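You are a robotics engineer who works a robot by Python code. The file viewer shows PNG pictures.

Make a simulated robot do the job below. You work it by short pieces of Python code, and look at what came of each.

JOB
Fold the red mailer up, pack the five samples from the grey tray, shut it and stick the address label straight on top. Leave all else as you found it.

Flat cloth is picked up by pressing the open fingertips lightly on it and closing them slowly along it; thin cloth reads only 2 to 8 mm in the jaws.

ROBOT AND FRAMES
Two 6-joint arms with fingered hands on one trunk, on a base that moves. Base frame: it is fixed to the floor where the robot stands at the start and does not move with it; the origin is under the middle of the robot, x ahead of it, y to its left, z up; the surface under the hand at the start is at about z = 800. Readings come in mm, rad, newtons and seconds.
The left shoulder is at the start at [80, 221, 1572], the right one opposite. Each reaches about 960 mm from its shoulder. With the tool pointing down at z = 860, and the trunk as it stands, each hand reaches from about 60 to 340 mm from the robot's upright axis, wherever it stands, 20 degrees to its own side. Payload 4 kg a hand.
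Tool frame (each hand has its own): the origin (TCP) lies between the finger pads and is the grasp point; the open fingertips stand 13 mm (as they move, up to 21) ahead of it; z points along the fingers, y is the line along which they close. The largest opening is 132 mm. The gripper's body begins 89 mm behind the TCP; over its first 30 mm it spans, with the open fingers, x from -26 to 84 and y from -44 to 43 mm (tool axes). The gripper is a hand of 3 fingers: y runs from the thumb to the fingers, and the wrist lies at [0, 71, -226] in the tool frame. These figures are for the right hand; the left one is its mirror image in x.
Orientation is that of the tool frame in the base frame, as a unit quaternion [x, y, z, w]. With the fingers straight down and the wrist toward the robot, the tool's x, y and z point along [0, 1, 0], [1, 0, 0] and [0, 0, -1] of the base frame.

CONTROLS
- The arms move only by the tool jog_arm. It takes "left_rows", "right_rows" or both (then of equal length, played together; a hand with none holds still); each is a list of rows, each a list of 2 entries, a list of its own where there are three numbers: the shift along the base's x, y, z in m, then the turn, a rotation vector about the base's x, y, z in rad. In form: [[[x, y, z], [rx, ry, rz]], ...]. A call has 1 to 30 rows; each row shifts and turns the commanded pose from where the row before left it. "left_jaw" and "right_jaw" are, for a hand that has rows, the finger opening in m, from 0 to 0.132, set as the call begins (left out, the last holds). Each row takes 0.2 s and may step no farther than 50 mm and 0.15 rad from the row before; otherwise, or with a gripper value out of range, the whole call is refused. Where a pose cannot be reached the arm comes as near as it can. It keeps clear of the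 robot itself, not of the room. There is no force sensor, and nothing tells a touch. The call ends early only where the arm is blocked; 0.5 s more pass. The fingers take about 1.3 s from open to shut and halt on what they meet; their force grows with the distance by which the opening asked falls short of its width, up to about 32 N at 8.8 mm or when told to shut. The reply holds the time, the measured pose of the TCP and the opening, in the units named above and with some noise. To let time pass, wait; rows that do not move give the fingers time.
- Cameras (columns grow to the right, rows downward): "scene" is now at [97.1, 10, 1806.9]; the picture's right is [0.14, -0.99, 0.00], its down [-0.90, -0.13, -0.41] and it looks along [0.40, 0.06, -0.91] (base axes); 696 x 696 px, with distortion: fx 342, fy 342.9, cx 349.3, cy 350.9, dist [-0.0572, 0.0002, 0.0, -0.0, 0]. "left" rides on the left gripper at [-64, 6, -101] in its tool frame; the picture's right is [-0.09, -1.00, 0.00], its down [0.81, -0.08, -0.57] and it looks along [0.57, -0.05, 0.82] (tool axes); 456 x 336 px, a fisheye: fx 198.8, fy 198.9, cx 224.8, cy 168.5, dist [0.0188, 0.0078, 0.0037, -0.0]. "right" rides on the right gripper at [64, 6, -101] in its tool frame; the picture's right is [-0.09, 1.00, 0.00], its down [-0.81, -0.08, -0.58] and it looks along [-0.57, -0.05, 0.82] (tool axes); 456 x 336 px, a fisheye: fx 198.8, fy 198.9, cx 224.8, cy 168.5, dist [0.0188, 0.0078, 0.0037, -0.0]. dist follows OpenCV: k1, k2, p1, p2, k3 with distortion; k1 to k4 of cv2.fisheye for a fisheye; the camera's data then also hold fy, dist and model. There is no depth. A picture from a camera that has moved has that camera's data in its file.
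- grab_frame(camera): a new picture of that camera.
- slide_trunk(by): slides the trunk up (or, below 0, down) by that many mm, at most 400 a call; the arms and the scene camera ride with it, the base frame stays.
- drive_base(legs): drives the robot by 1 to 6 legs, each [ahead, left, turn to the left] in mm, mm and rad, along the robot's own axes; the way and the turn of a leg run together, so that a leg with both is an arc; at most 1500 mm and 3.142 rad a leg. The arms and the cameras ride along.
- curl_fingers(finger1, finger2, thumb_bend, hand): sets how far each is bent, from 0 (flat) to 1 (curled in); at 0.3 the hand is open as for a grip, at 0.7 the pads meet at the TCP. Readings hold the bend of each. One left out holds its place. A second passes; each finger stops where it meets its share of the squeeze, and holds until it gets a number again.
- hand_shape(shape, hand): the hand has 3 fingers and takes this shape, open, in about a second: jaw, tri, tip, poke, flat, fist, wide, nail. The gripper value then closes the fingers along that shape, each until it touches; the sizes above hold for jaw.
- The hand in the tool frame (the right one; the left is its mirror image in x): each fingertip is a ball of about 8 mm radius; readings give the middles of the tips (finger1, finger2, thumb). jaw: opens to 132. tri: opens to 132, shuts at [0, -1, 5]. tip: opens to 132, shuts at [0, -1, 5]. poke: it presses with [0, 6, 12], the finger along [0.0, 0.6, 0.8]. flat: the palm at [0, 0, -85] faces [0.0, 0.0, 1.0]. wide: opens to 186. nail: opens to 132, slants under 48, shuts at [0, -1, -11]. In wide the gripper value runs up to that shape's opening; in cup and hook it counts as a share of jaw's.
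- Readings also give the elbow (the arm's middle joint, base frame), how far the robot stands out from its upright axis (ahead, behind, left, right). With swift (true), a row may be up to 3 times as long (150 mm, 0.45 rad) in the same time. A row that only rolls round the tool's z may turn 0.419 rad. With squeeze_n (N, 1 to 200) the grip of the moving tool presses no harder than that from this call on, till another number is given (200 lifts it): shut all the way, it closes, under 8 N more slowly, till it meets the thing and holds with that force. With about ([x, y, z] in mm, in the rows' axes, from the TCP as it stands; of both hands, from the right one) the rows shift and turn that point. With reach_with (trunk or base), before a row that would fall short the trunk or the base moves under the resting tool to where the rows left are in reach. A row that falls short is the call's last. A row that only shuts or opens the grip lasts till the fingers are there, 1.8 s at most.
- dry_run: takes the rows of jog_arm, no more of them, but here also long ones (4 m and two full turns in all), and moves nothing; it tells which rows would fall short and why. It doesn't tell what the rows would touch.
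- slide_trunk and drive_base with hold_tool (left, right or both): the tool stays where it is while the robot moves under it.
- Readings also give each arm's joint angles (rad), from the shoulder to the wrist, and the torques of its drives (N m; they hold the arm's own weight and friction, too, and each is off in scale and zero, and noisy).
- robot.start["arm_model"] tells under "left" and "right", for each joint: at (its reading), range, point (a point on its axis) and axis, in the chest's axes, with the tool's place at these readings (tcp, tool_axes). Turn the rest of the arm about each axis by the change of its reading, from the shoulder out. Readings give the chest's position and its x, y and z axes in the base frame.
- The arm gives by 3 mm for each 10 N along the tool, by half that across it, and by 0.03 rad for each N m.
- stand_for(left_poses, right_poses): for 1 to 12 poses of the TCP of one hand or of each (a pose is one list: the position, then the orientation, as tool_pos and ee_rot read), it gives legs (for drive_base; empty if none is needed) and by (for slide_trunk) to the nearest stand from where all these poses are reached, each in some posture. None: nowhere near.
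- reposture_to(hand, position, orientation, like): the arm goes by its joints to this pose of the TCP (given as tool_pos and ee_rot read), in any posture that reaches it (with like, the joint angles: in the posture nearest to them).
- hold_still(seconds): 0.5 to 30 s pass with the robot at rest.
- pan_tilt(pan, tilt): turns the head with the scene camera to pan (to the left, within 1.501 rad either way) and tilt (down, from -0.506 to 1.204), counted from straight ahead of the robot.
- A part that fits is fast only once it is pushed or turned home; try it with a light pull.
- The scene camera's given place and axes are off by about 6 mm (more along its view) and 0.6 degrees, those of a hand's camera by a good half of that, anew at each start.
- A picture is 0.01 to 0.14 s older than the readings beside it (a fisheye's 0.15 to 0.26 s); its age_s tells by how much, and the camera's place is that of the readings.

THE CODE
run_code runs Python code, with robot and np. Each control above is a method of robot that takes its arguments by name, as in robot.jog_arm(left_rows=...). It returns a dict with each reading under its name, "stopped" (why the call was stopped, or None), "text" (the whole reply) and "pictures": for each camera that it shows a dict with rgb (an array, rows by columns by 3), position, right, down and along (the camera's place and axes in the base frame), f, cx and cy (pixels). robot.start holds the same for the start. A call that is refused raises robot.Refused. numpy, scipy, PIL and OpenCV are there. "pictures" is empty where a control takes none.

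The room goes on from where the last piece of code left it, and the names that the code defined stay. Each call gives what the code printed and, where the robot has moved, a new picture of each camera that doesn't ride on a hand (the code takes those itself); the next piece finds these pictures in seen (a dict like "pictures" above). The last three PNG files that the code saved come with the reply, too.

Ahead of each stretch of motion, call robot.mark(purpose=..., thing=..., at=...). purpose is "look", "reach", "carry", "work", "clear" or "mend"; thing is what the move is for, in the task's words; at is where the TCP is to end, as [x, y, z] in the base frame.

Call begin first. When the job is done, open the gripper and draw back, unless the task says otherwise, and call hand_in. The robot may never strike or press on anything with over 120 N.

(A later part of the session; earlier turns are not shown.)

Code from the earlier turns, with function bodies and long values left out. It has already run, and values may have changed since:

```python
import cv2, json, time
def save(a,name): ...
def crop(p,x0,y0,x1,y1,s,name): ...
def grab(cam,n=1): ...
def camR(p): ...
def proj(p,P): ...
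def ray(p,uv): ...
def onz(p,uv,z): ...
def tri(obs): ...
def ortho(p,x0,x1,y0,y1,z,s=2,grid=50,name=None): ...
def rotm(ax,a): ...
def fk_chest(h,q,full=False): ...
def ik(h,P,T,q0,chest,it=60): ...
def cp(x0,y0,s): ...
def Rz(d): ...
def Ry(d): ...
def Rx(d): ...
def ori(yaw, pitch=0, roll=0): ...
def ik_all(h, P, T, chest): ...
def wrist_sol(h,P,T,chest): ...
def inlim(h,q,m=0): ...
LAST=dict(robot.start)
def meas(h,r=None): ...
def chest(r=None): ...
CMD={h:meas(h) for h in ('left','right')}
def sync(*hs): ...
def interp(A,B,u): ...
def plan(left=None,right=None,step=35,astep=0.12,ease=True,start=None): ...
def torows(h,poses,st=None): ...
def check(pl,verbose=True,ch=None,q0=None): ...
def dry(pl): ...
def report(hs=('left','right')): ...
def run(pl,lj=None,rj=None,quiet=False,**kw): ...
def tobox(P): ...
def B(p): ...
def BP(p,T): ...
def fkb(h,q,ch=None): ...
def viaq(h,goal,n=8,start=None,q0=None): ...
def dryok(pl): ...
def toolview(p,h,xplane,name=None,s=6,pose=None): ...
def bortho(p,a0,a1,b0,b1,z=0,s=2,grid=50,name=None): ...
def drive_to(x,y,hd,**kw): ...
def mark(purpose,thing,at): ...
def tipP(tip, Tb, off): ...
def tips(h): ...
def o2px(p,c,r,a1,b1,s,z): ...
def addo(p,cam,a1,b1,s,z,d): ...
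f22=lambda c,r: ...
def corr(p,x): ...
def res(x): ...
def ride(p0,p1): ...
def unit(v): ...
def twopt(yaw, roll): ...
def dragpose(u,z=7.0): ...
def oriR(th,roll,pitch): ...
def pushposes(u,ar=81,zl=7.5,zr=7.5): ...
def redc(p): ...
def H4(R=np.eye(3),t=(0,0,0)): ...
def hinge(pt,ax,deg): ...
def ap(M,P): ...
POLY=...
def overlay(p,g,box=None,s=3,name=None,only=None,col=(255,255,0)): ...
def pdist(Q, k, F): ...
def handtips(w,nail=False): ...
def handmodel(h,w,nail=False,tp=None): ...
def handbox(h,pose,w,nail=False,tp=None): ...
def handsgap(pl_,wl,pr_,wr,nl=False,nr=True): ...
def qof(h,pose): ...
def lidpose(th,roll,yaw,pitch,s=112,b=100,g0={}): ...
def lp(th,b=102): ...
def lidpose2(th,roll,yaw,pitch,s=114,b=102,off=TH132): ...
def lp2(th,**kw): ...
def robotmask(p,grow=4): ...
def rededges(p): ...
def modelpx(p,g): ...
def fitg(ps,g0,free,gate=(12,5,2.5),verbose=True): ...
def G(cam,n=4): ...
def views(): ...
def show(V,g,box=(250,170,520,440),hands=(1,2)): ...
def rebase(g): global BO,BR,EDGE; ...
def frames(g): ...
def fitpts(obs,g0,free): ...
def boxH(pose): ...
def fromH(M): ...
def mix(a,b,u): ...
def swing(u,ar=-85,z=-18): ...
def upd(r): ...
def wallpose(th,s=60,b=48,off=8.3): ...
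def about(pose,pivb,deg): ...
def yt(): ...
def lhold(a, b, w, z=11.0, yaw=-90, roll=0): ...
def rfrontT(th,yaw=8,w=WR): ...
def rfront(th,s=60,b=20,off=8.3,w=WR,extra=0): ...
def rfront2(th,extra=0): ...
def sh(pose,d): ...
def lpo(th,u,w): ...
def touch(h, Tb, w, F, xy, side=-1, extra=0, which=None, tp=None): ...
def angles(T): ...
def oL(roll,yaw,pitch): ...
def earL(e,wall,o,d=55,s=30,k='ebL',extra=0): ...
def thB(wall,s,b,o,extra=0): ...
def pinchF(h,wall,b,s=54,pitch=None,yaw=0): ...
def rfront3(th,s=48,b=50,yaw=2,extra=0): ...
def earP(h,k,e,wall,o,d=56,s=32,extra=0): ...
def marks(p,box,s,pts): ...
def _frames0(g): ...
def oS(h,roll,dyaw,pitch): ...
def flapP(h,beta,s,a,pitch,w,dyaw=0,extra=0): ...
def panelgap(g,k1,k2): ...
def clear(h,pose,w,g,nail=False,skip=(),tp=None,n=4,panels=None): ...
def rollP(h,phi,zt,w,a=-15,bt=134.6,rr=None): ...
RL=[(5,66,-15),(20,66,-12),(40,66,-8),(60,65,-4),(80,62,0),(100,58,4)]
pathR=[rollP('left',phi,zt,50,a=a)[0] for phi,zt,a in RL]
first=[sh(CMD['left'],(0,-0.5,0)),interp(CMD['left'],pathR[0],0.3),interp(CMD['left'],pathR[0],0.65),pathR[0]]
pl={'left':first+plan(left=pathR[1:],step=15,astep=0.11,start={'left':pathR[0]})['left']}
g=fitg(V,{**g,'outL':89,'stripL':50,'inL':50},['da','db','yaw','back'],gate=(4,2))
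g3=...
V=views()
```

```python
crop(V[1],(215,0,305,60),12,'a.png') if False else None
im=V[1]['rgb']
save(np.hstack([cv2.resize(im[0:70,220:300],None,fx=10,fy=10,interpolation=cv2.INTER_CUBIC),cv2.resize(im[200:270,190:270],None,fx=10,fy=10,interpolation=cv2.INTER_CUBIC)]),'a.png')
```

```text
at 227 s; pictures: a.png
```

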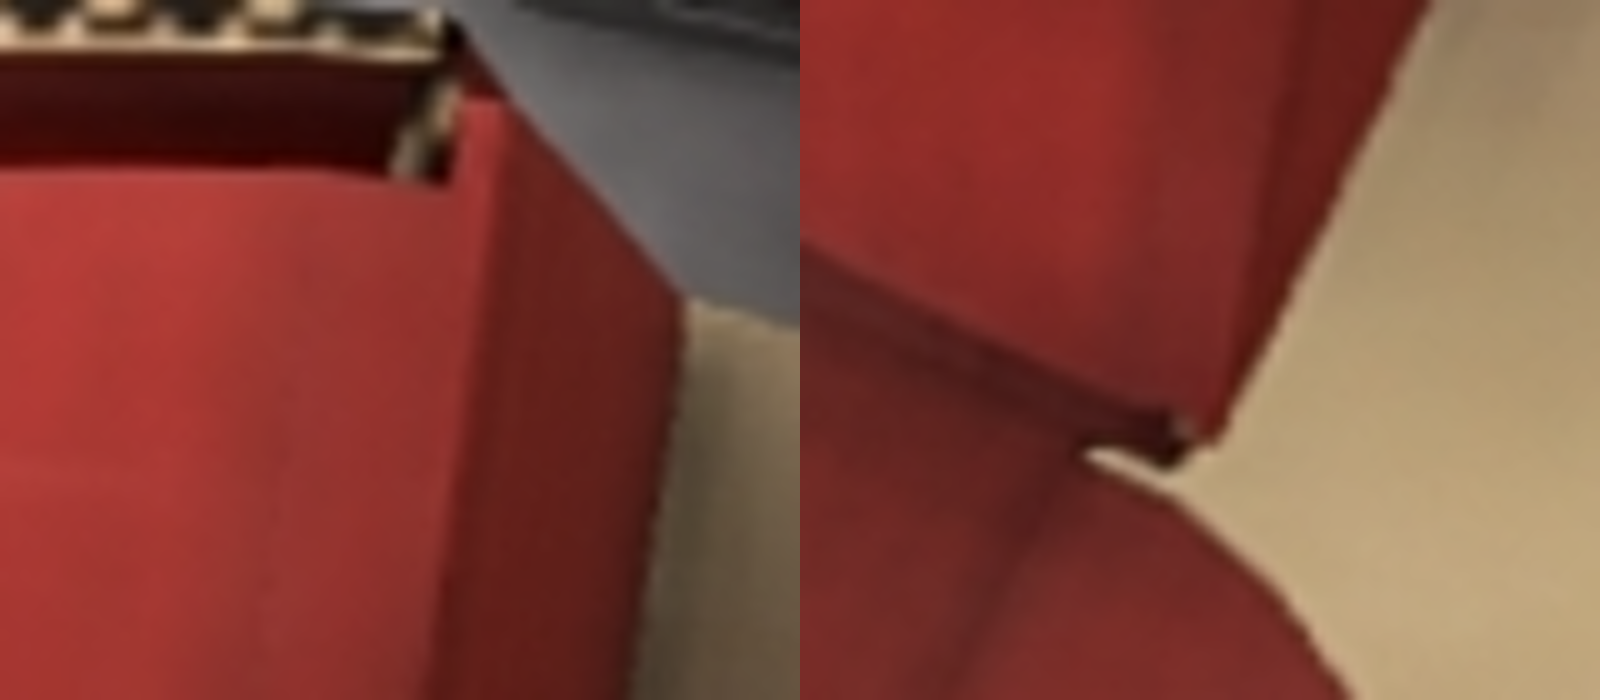

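```python
for phi,zt,w in [(100,58,50),(110,56,50),(120,53,50),(130,48,50),(138,43,50),(138,43,47),(150,41,36),(165,40,22),(178,40,10)]:
    ps,r,pit,f=rollP('left',phi,zt,w,a=4)
    gg={**g,'outL':90,'stripL':min(90,phi*.8),'inL':phi-min(90,phi*.8)}
    print(phi,zt,w,'r %.0f pitch %.1f'%(r,pit),f.round(1),clear('left',ps,w,gg,n=3),handsgap(ps,w,CMD['right'],2,nr=False), np.round(qof('left',ps),2) if False else '')
```

```text
100 58 50 r 47 pitch 20.9 [72.1 81.9] [('outL/thtip', 0.3), ('inL/f2tip', 2.5), ('efL/thtip', 10.6)] (85, 'f1mid', 'palm') 
110 56 50 r 50 pitch 13.9 [69.7 72.1] [('outL/thtip', 0.3), ('inL/f2tip', 2.5), ('efL/thtip', 10.5)] (81, 'f1mid', 'palm') 
120 53 50 r 54 pitch 6.9 [68.2 61. ] [('outL/thtip', 0.3), ('inL/f2tip', 1.8), ('efL/thtip', 10.5)] (73, 'wrist', 'wrist') 
130 48 50 r 60 pitch 0.2 [67.7 48.3] [('outL/thtip', 0.3), ('inL/f2tip', 1.0), ('efL/thtip', 10.4)] (50, 'wrist', 'palm') 
138 43 50 r 66 pitch -5.9 [68.  36.2] [('outL/thtip', 0.3), ('inL/f2tip', 0.5), ('efL/thtip', 10.3)] (29, 'wrist', 'palm') 
138 43 47 r 62 pitch -3.4 [70.8 39.2] [('outL/thtip', 0.3), ('inL/f2tip', 0.5), ('efL/thtip', 10.3)] (37, 'wrist', 'palm') 
150 41 36 r 57 pitch -8.2 [82.2 33.4] [('inL/f2tip', -0.2), ('outL/thtip', 0.3), ('efL/thtip', 10.3)] (24, 'wrist', 'palm') 
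165 40 22 r 50 pitch -13.1 [96.7 31.2] [('inL/f2tip', -0.8), ('outL/thtip', 0.3), ('ebL/f2tip', 1.3)] (14, 'wrist', 'palm') 
178 40 10 r 41 pitch -8.2 [108.   36.1] [('ebL/f2tip', -9.2), ('efL/f1tip', -1.2), ('inL/f2tip', -1.0)] (30, 'wrist', 'palm') 
at 227 s; pictures: none, as the robot has not moved
```

```python
W=[rollP('left',phi,zt,50,a=4)[0] for phi,zt in [(110,56),(120,53),(133,46)]]
mark('work','roll the left inner wall in',W[-1][0])
pl=plan(left=W,step=20,astep=0.09); 
if check(pl) and dryok(pl): run(pl)
print(tips('left').round(1)); report(('right',))
V=views(); g.update(outL=91,stripL=85,inL=45); show(V,g)
save(np.hstack([cv2.resize(V[1]['rgb'],None,fx=2,fy=2,interpolation=cv2.INTER_CUBIC),cv2.resize(V[2]['rgb'],None,fx=2,fy=2,interpolation=cv2.INTER_CUBIC)]),'c.png')
```

```text
left 6 rows; q end [-0.53  0.41  1.1  -0.62 -1.9  -1.06] min [-0.53  0.27  1.1  -0.62 -1.9  -1.18] max [-0.38  0.41  1.41 -0.34 -1.83 -1.06] maxdq 0.09  
left box [  3.6 100.2  49.2] err [-0.4 -0.4 -0.2] rot [-0.   0.2  0. ] w 50.0 tq [-0.51 13.69  4.58 -0.52 -0.25 -0.17]
[[ -7.9  67.6  42.8]
 [ 15.6  67.1  41.8]
 [  3.5 133.8  46.5]]
right box [-82.1 -45.5  52.1] err [-0.2 -1.9  0.6] rot [-0.6 -0.2 -0.4] w 1.8 tq [ 2.18  0.33  5.39 -0.33 -0.19 -0.2 ]
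at 229 s; pictures: scene, a.png, b.png, c.png
```

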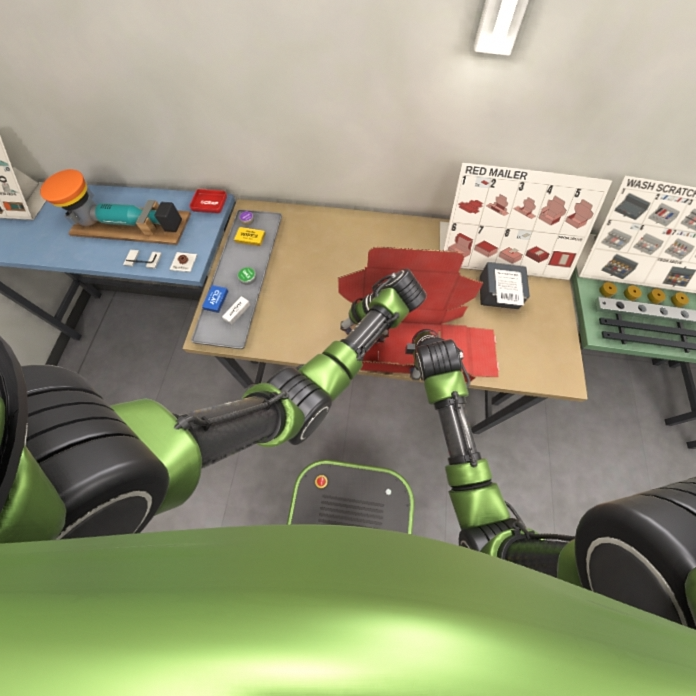

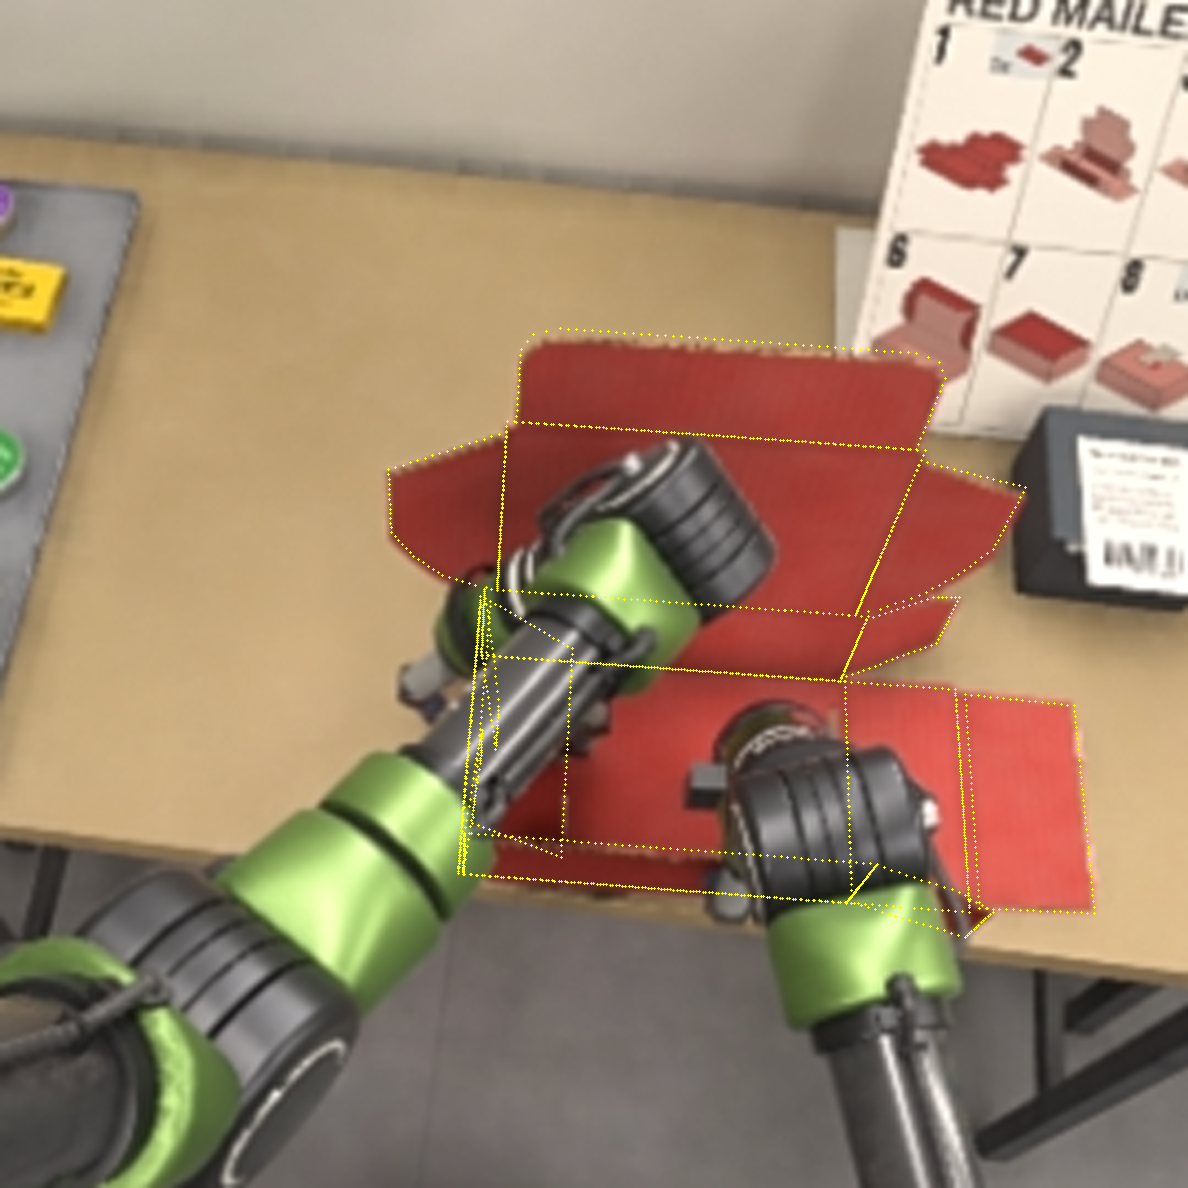

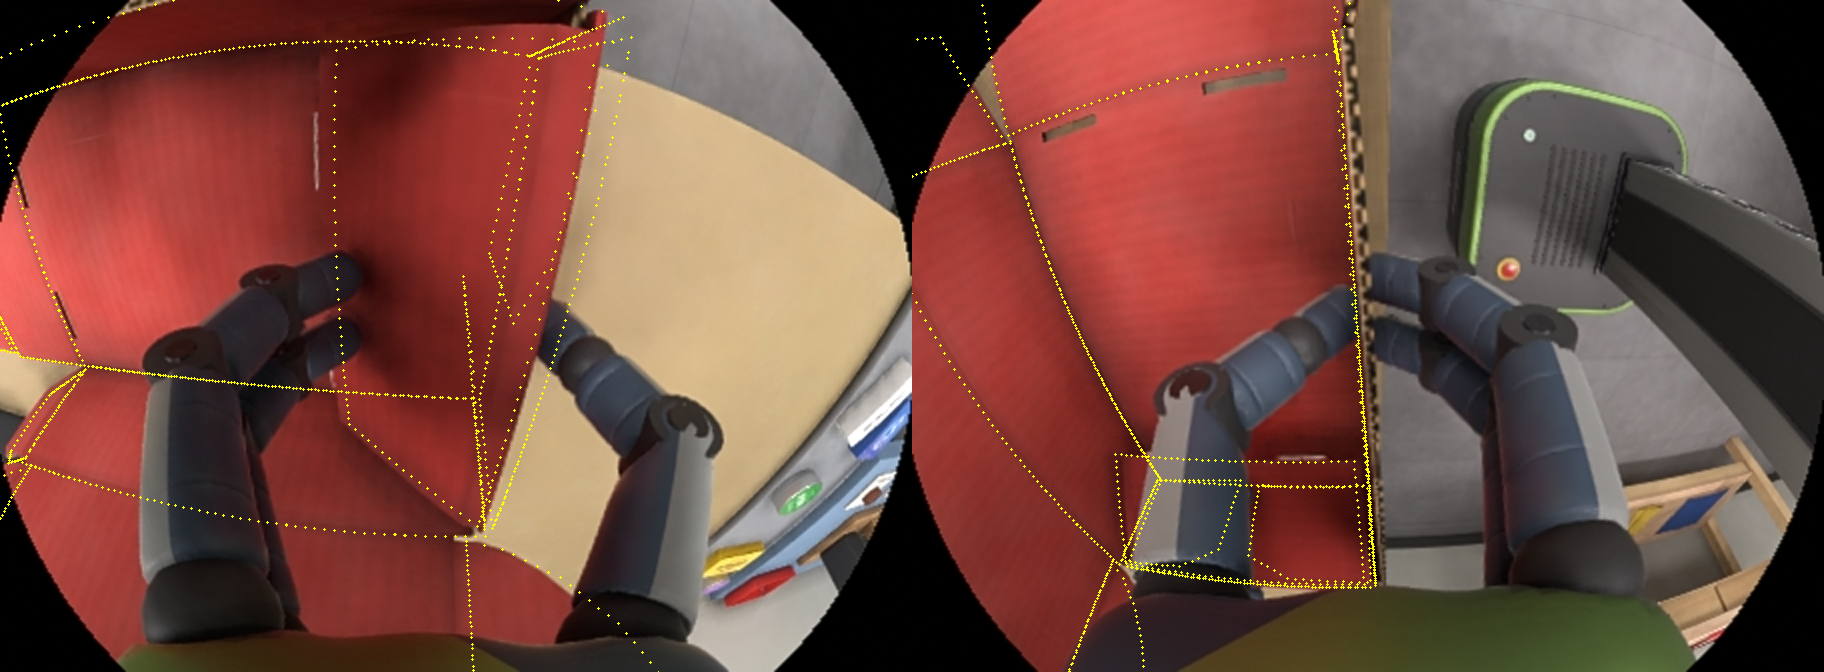

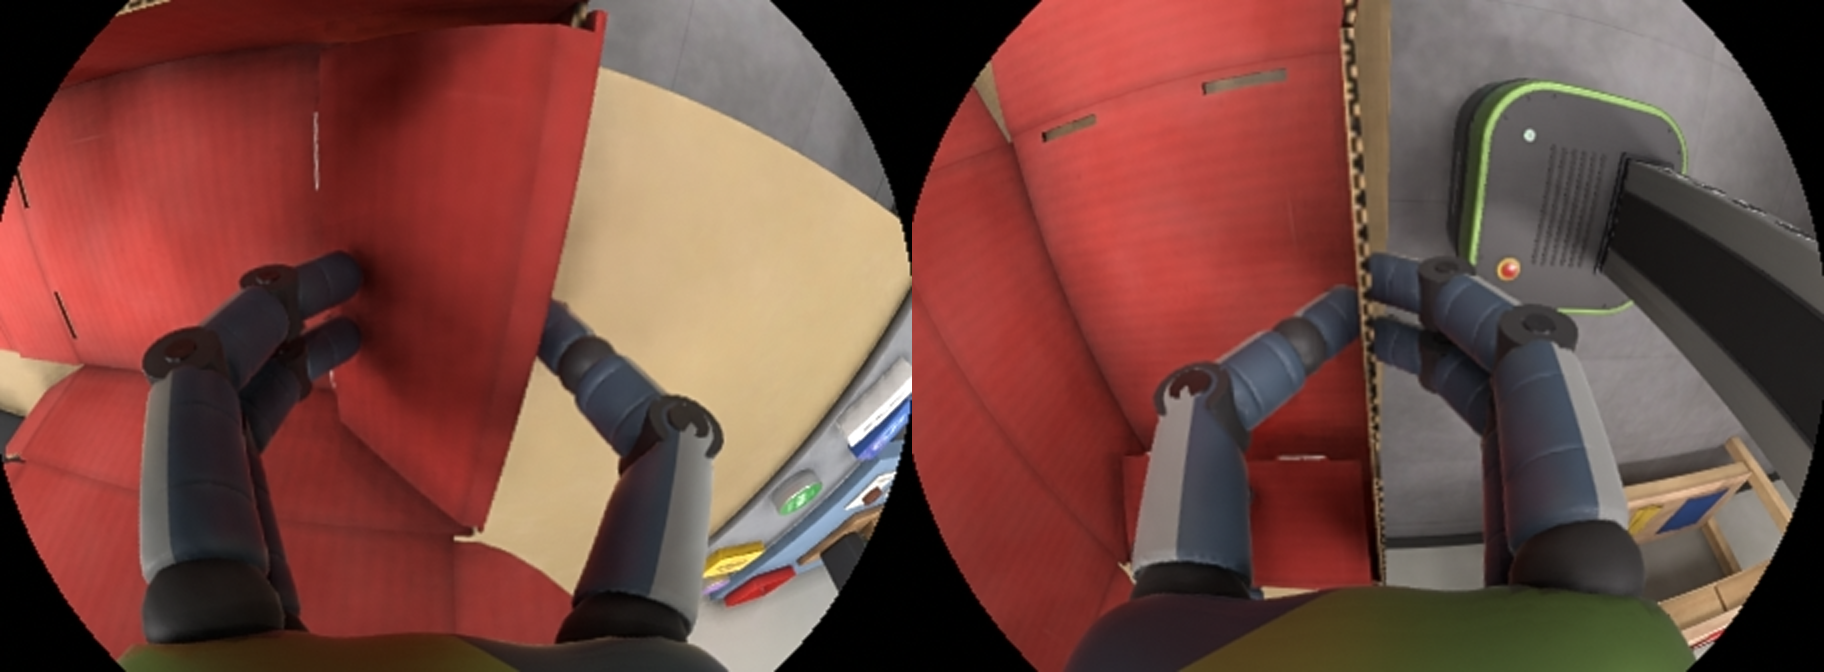

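```python
def u2(x,y,off=0): return ((x-off+.5)/2-.5,(y+.5)/2-.5)
obs=[(V[1],'inL',(-74.5,281),u2(320,48)),(V[1],'inL',(74.5,281),u2(340,422)),(V[1],'outL',(-80,200.5),u2(599,13)),(V[1],'outL',(80,200.5),u2(480,531)),
(V[1],'inL',(-77,207),u2(556,25)),(V[2],'inL',(74.5,281),u2(1125,457,912)),(V[2],'inL',(-74.5,281),u2(1365,462,912))]
g2=fitpts(obs,g,['outL','stripL','inL'])
g3=fitpts(obs,g,['outL','stripL','inL','da','db'])
show(V,g3)
```

```text
{'outL': 96.1, 'stripL': 67.6, 'inL': 59.3} [0.5 0.1 2.9 0.9 1.8 2.4 2.3]
{'outL': 90.0, 'stripL': 75.0, 'inL': 58.1, 'da': -0.7, 'db': -8.9} [0.8 0.6 0.8 0.9 1.8 2.  1.6]
at 229 s; pictures: a.png, b.png
```

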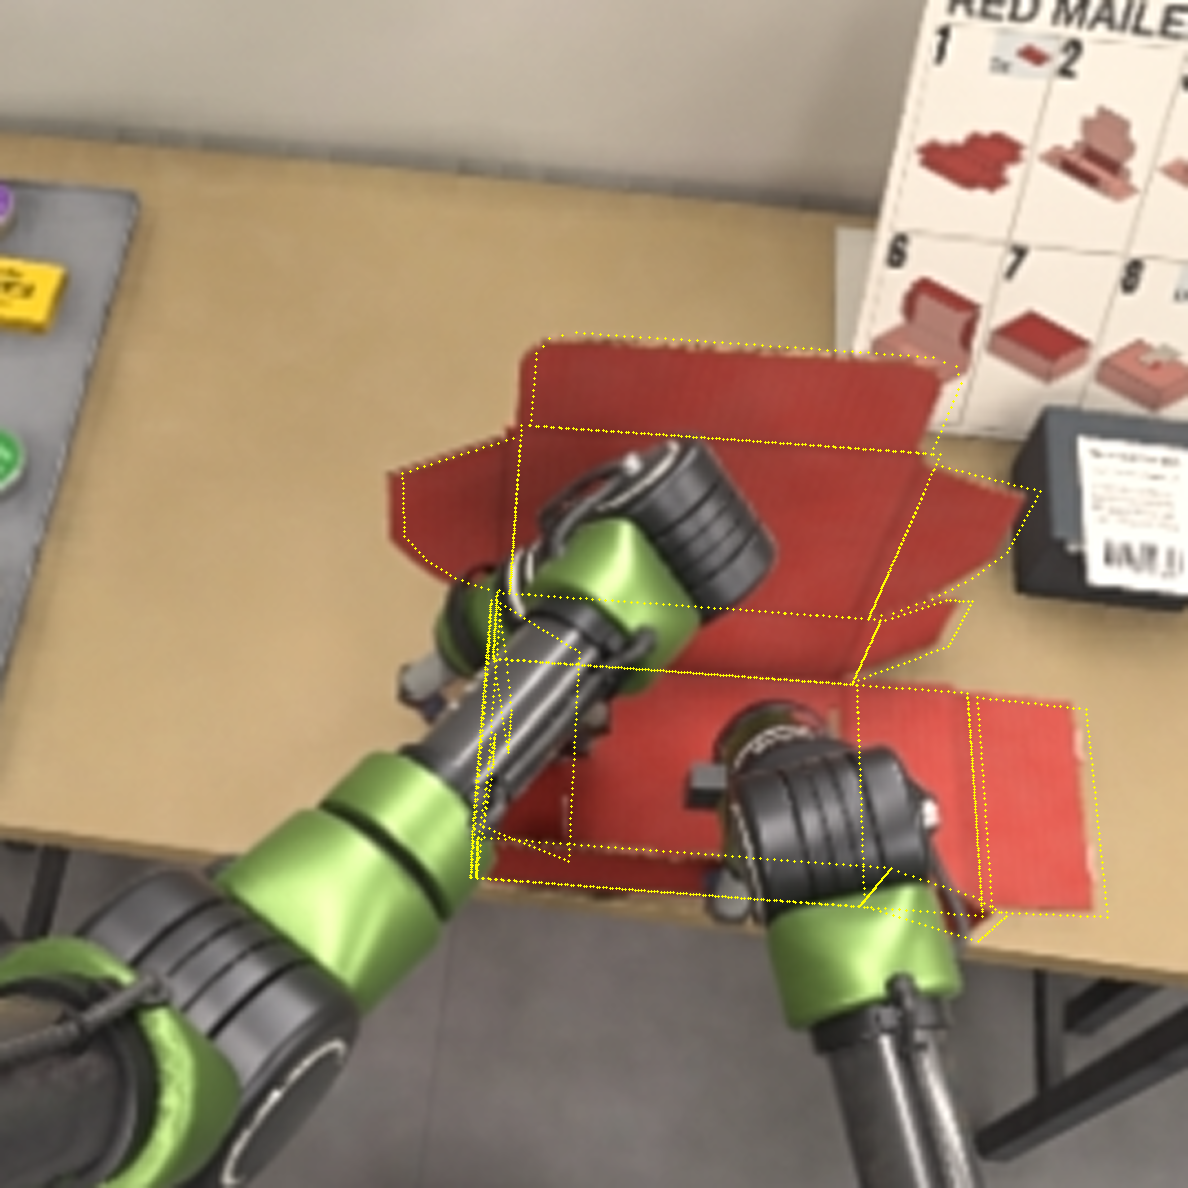

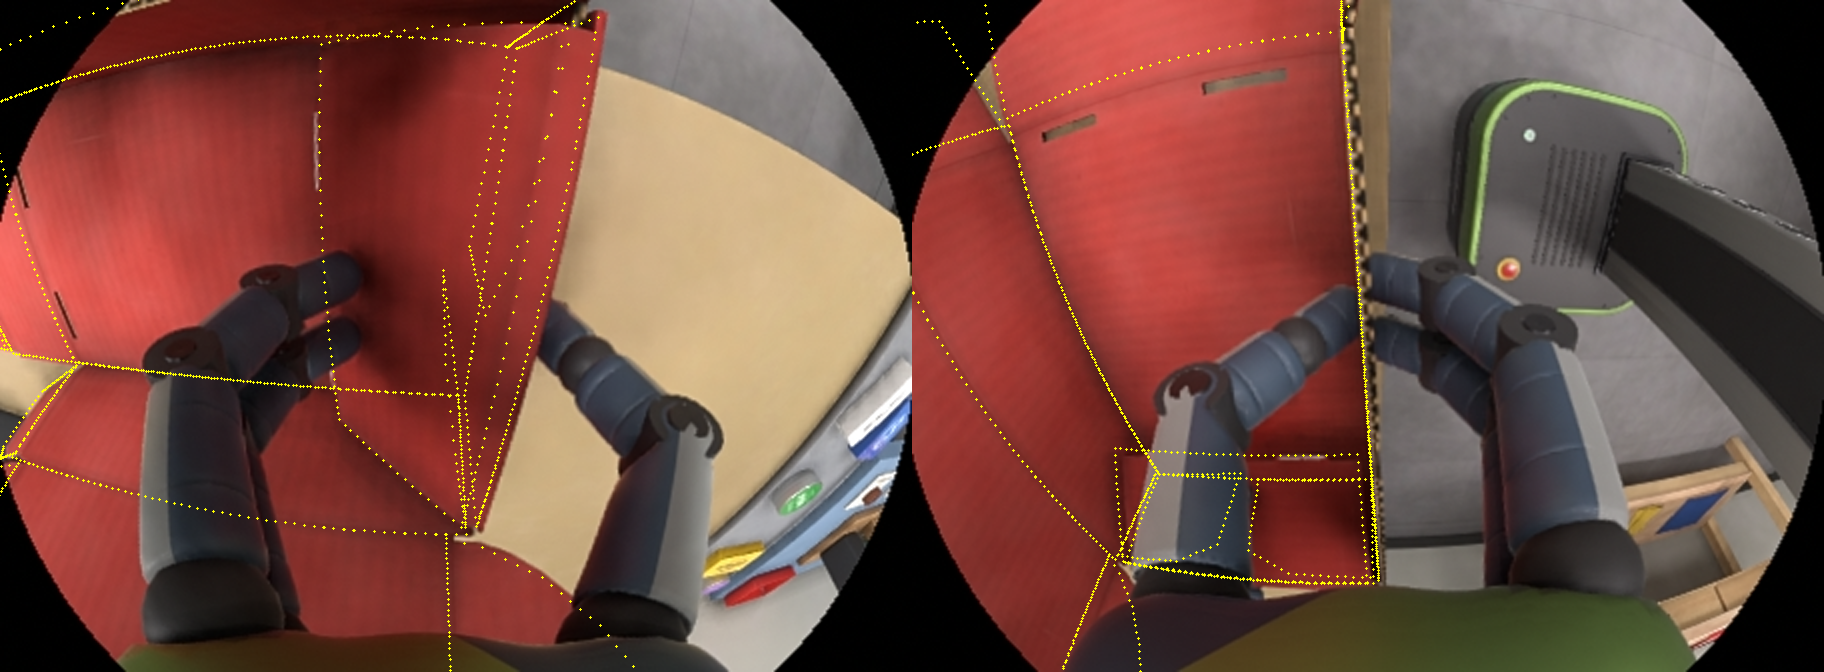

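```python
def wallP(h,b,z,pitch=-2,a=4):
    sb=1 if h=='left' else -1
    return tipP((a,sb*b,z),oS(h,0,0,pitch),(0,0,4.5))
mark('work','press the left inner wall out against the ears',wallP('left',117,36)[0])
for w,b,z in [(50,104,42),(38,110,39),(27,114.5,37),(19,116.5,36)]:
    ps=wallP('left',b,z)
    print(w,handsgap(ps,w,CMD['right'],2,nr=False))
    pl=plan(left=[ps],step=20)
    if not (check(pl,False) and run(pl,lj=w)): break
print(tips('left').round(1)); report(('right',))
V=views(); g.update(outL=91,stripL=85,inL=75); show(V,g)
def raw2(V,name='c.png'): save(np.hstack([cv2.resize(V[i]['rgb'],None,fx=2,fy=2,interpolation=cv2.INTER_CUBIC) for i in (1,2)]),name)
raw2(V)
```

```text
50 (42, 'wrist', 'palm')
left box [  3.8 101.6  47.2] err [-0.2 -2.2  0.7] rot [-0.1  0.2  0. ] w 50.0 tq [ 1.04 13.5   5.94 -0.68 -0.32 -0.1 ]
38 (43, 'wrist', 'palm')
left box [  3.5 108.7  42.2] err [-0.5 -1.2 -1.3] rot [-0.2  0.3  0. ] w 45.0 tq [ 0.83 13.55  5.61 -1.04 -0.57 -0.15]
27 (45, 'wrist', 'palm')
left box [  3.2 113.1  41.5] err [-0.8 -1.2  0. ] rot [-0.1  0.3 -0.1] w 37.7 tq [ 1.56 13.54  6.16 -1.11 -0.49 -0.06]
19 (45, 'wrist', 'palm')
left box [  2.5 116.1  41. ] err [-1.5 -0.3  0.5] rot [-0.1  0.3 -0.1] w 30.5 tq [ 1.19 13.78  5.97 -1.09 -0.61 -0.12]
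[[ -9.2  91.   35.3]
 [ 13.8  91.2  34.7]
 [  3.2 136.   38.5]]
right box [-82.2 -45.6  52. ] err [-0.2 -2.   0.5] rot [-0.4 -0.1 -0.5] w 1.9 tq [ 2.48  0.82  4.71 -0.47 -0.25 -0.14]
at 232 s; pictures: scene, a.png, b.png, c.png
```

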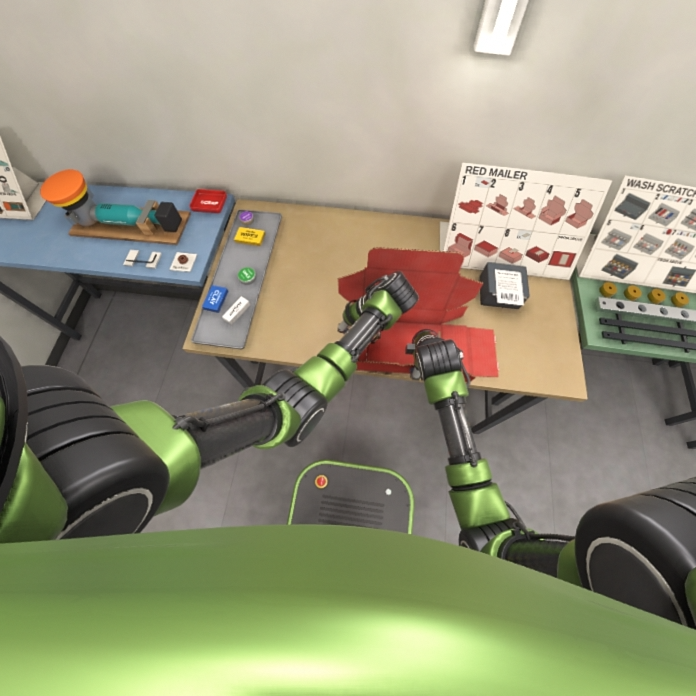

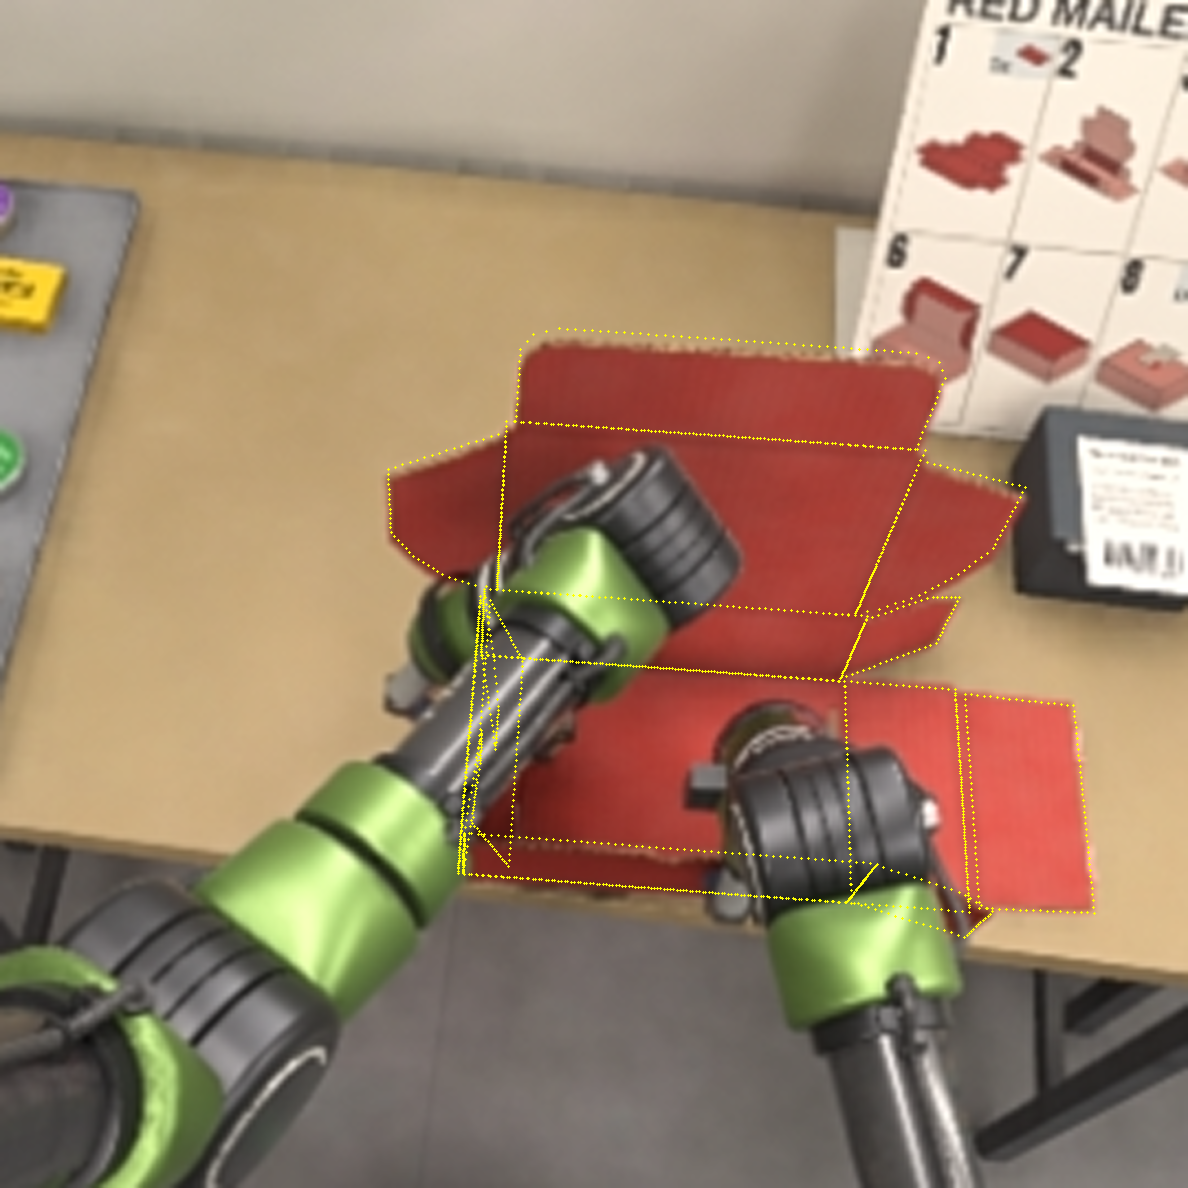

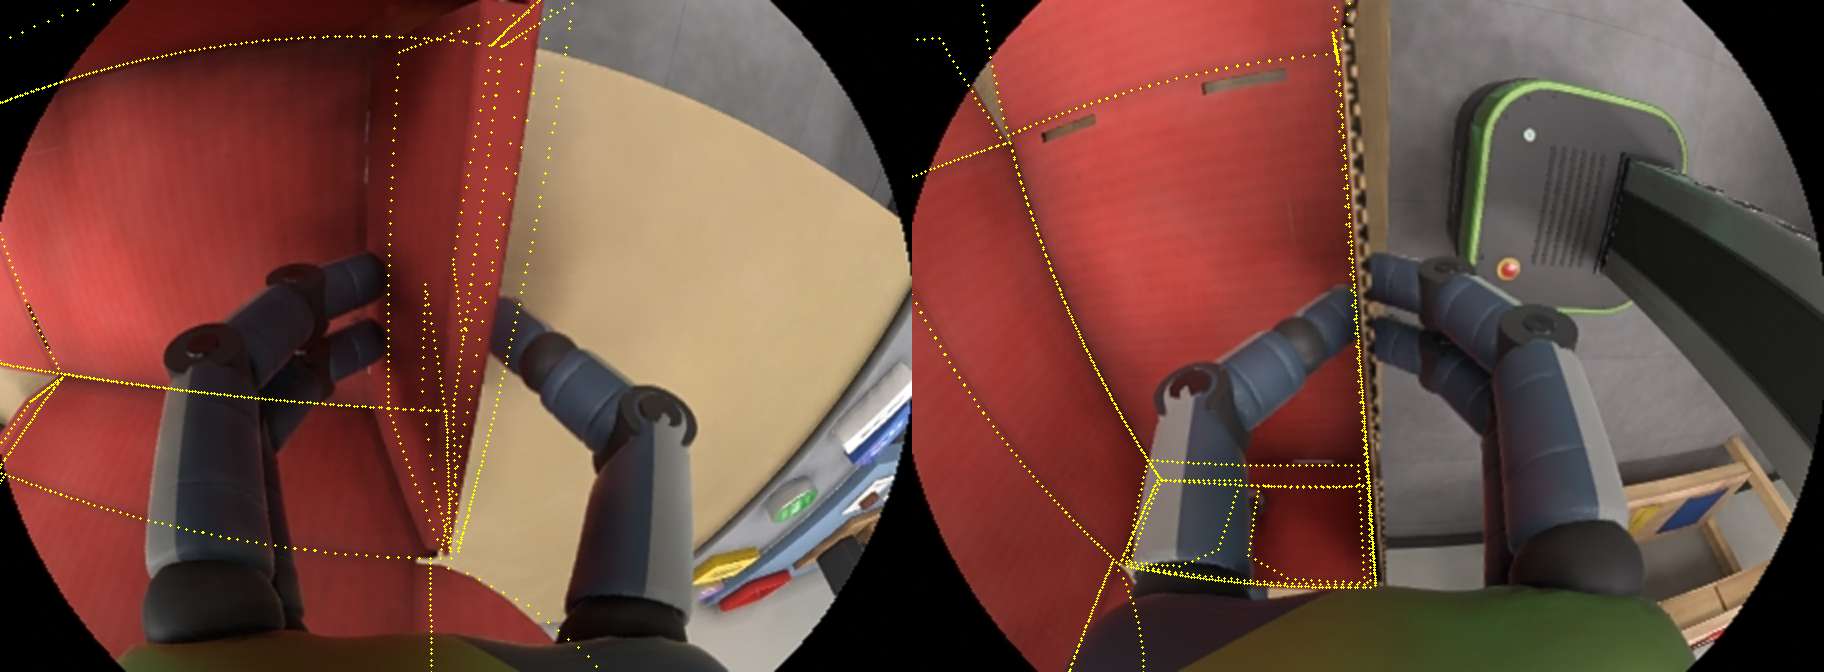

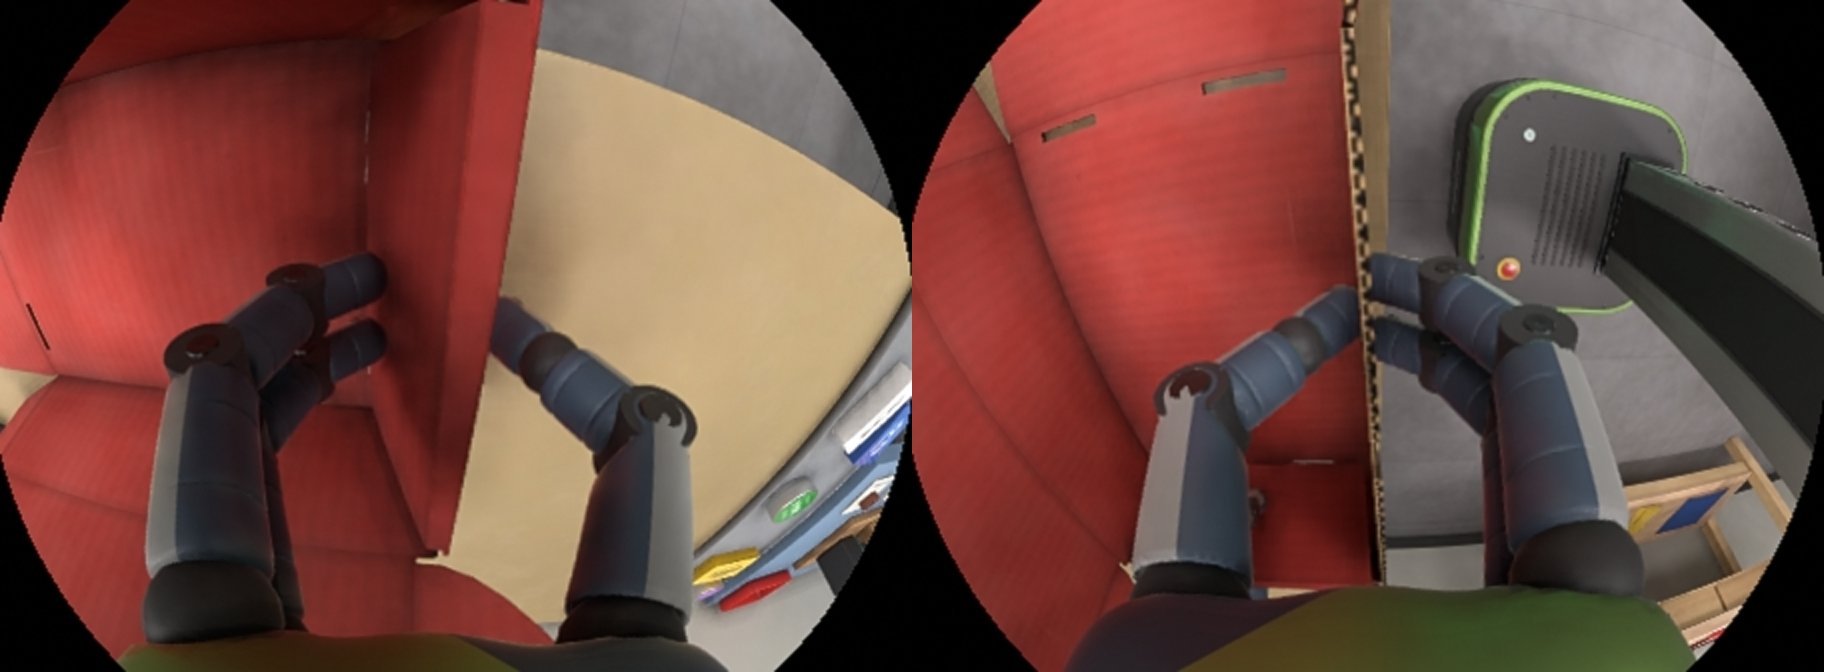

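```python
print(LAST['text'])
r=robot.grab_frame(camera='left'); print(r['text'])
obs=[(V[1],'inL',(-74.5,281),u2(372,42)),(V[1],'inL',(74.5,281),u2(377,418)),(V[1],'outL',(80,200.5),u2(447,553)),
(V[2],'inL',(-74.5,281),u2(1372,466,912))]
g2=fitpts(obs,{**g,'db':-3,'da':0},['outL','stripL','inL'])
F=frames(g2); print(ap(F['inL'],(0,281,1.5)),ap(F['inL'],(0,207,1.5)),ap(F['outL'],(0,200.5,1.5)))
```

```text
clock: 231.4
left_tool_pos: [413.8, 170.4, 841.0]
left_ee_rot: [0.996, 0.085, -0.004, -0.016]
left_gripper_width: 30.5
left_shape: jaw
left_bend: [0.6, 0.6, 0.62]
left_fingertips: [[-11.6, 25.3, 4.9], [11.4, 25.0, 5.4], [0.7, -19.8, 3.1]]
left_joint angles: [-0.511, 0.374, 0.0, 1.129, -0.627, -1.892, -1.077]
left_joint torques: [1.19, 13.78, 1.33, 5.97, -1.09, -0.61, -0.12]
left_elbow: [116.5, 228.8, 1127.4]
right_tool_pos: [358.1, -3.4, 852.0]
right_ee_rot: [0.773, -0.634, 0.003, 0.002]
right_gripper_width: 1.9
right_shape: jaw
right_bend: [0.71, 0.71, 0.72]
right_fingertips: [[12.1, 5.9, 4.1], [-11.8, 6.4, 3.8], [0.0, -7.4, 2.4]]
right_joint angles: [-0.325, -0.192, 0.0, 1.854, -0.185, -0.983, -2.868]
right_joint torques: [2.48, 0.82, 0.44, 4.71, -0.47, -0.25, -0.14]
right_elbow: [-27.8, -157.3, 1086.6]
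left joints allow a turn about the tool's z of: [1.92, -0.175]
trunk travel left (down, up): [-714.0, 126.0]
robot x, y, heading: [-98.5, 70.2, 0.106]
stands out: [580.0, 290.0, 318.0, 312.0]
chest position: [-96.6, 67.6, 1459.8]
chest axes: [[0.9948, 0.102, -0.001], [-0.102, 0.9948, 0.0003], [0.001, -0.0001, 1.0]]
head pan, tilt: [0.141, 1.148]
taken
{'outL': 92.3, 'stripL': 32.5, 'inL': 121.5} [0.5 1.  0.7 2.5]
[ 0.93 85.86 14.17] [  1.25 115.71  81.88] [  1.29 119.41  76.54]
at 232 s; pictures: none, as the robot has not moved
```

```python
ps=wallP('left',120,35)
pl=plan(left=[ps],step=1.2,ease=False); pl['left']+= [pl['left'][-1]]*3
print(len(pl['left']))
run(pl,lj=0,squeeze_n=200); print(LAST['text'][:900])
print(tips('left').round(1)); report(('right',))
V=views(); raw2(V)
```

```text
7
left box [  3.7 116.3  41. ] err [-0.3 -3.6  1.5] rot [-0.5  0.3 -0.2] w 22.3 tq [ 4.34 11.67  6.   -2.25 -0.71  0.08]
clock: 233.9
left_tool_pos: [415.0, 170.8, 841.0]
left_ee_rot: [0.996, 0.084, -0.004, -0.013]
left_gripper_width: 22.3
left_shape: jaw
left_bend: [0.62, 0.62, 0.65]
left_fingertips: [[-11.7, 20.8, 5.2], [12.4, 21.2, 4.8], [-0.3, -12.7, 1.8]]
left_joint angles: [-0.504, 0.368, 0.0, 1.138, -0.623, -1.888, -1.082]
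left_joint torques: [4.34, 11.67, 0.68, 6.0, -2.25, -0.71, 0.08]
left_elbow: [116.3, 231.2, 1125.4]
right_tool_pos: [358.2, -3.0, 852.0]
right_ee_rot: [0.774, -0.633, 0.002, 0.001]
right_gripper_width: 1.9
right_shape: jaw
right_bend: [0.71, 0.71, 0.72]
right_fingertips: [[12.1, 5.9, 4.1], [-11.8, 6.4, 3.8], [0.0, -7.4, 2.4]]
right_joint angles: [-0.326, -0.19, 0.0, 1.852, -0.183, -0.983, -2.866]
right_joint torques: [3.33, -0.14, 0.37, 4.73, -1.02, -0.54, -0.38]
right_elbow: [-26.5, -156.1, 1087.4]
left joints allow a turn about the tool's z of: [1.92, -0.175]
trunk travel left (
[[ -8.1  95.7  35.3]
 [ 16.   95.2  35.6]
 [  3.4 129.   39.5]]
right box [-82.  -45.3  52. ] err [-0.  -1.7  0.5] rot [-0.2 -0.1 -0.3] w 1.9 tq [ 3.33 -0.14  4.73 -1.02 -0.54 -0.38]
at 234 s; pictures: scene, c.png
```

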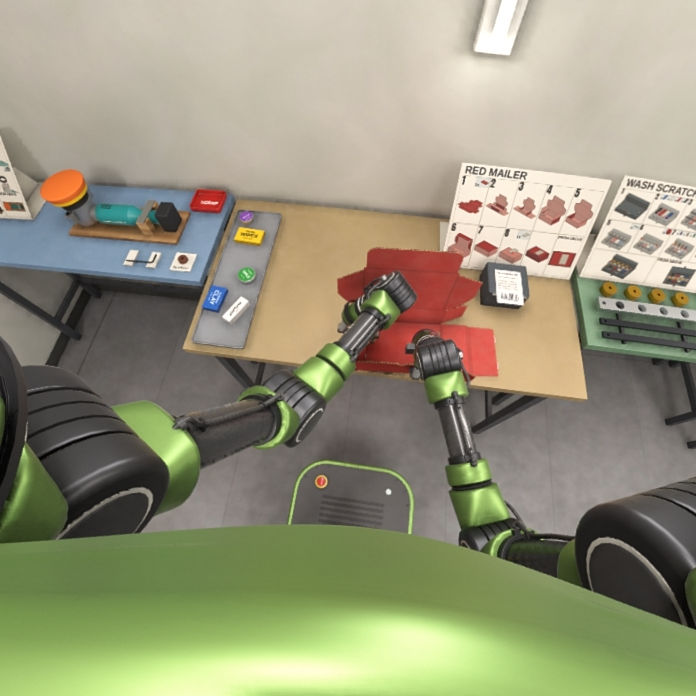

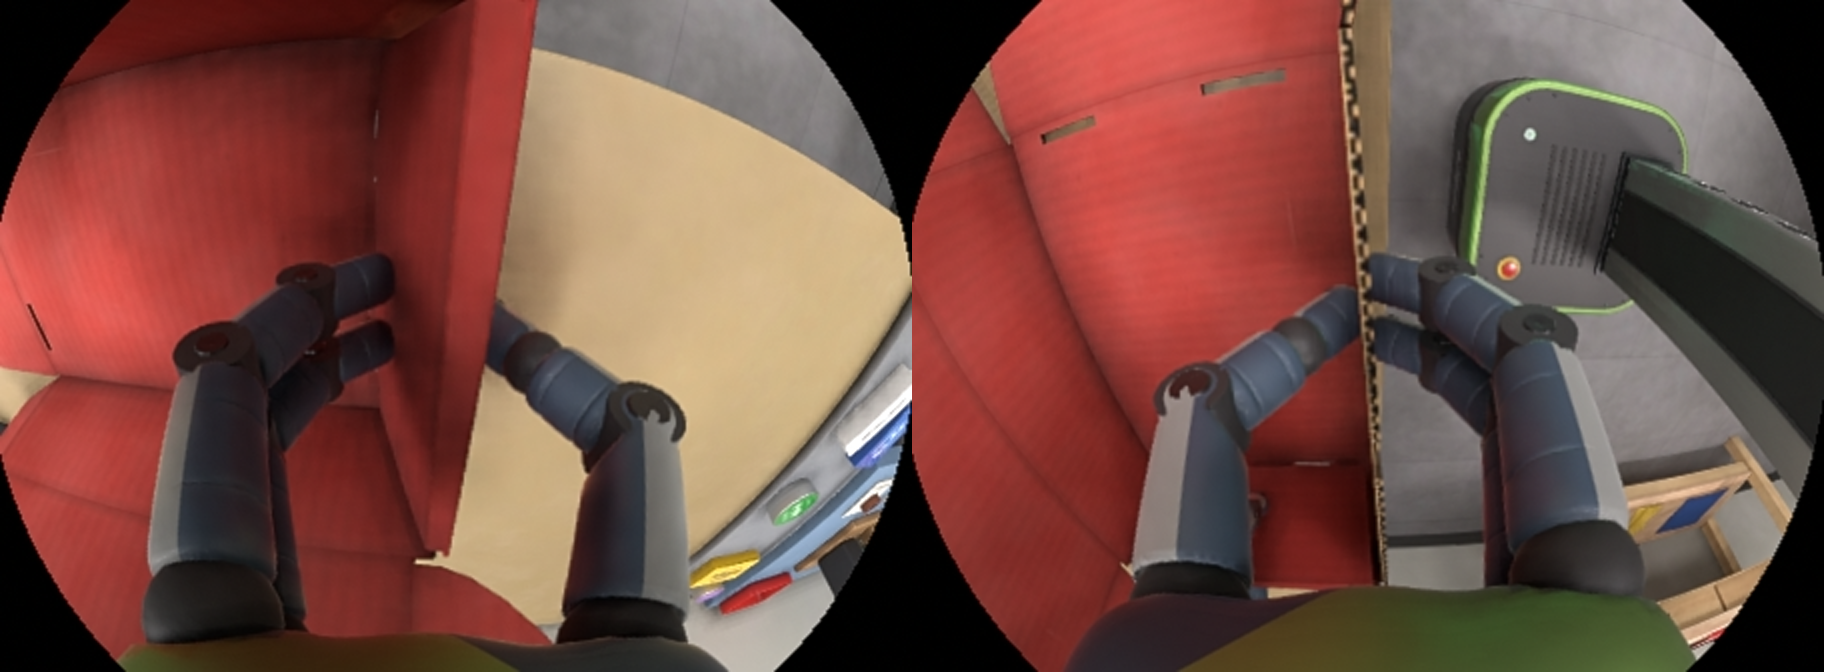

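```python
def thP(h,b,z,pitch,a=4,off=(0,-4.7,2)):
    sb=1 if h=='left' else -1
    return tipP((a,sb*b,z),oS(h,0,0,pitch),off)
ps=thP('left',124,39.5,12)
pl=plan(left=[ps],step=10,astep=0.05); pl['left']+= [pl['left'][-1]]*1
print(len(pl['left']),tobox(ps[0]))
if check(pl): run(pl); print(LAST['text'][:300])
print(tips('left').round(1)); report(('right',))
V=views(); raw2(V)
```

```text
7 [  4.   119.82  42.43]
left 7 rows; q end [-0.4   0.28  1.3  -0.44 -1.8  -1.15] min [-0.49  0.28  1.14 -0.61 -1.87 -1.15] max [-0.4   0.36  1.3  -0.44 -1.8  -1.09] maxdq 0.04  
left box [  4.6 120.5  41.8] err [ 0.6  0.7 -0.6] rot [ 0.1 -0.  -0. ] w 13.8 tq [-0.75 13.85  7.13  0.05 -0.34 -0.31]
clock: 235.7
left_tool_pos: [415.2, 175.1, 841.8]
left_ee_rot: [0.991, 0.085, 0.009, 0.103]
left_gripper_width: 13.8
left_shape: jaw
left_bend: [0.68, 0.68, 0.67]
left_fingertips: [[-11.9, 12.5, 3.8], [12.3, 11.8, 4.3], [0.9, -6.8, 0.6]]
left_joint angles: [-0.407, 0.274, 0.0, 1.318, -0.445, -1.806,
[[ -7.3 107.5  40.6]
 [ 16.9 108.   40. ]
 [  5.5 127.   39.8]]
right box [-82.3 -45.6  51.8] err [-0.3 -2.   0.3] rot [-0.4 -0.1 -0.6] w 1.9 tq [ 1.26  1.68  4.65 -0.29 -0.23 -0.04]
at 236 s; pictures: scene, c.png
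```

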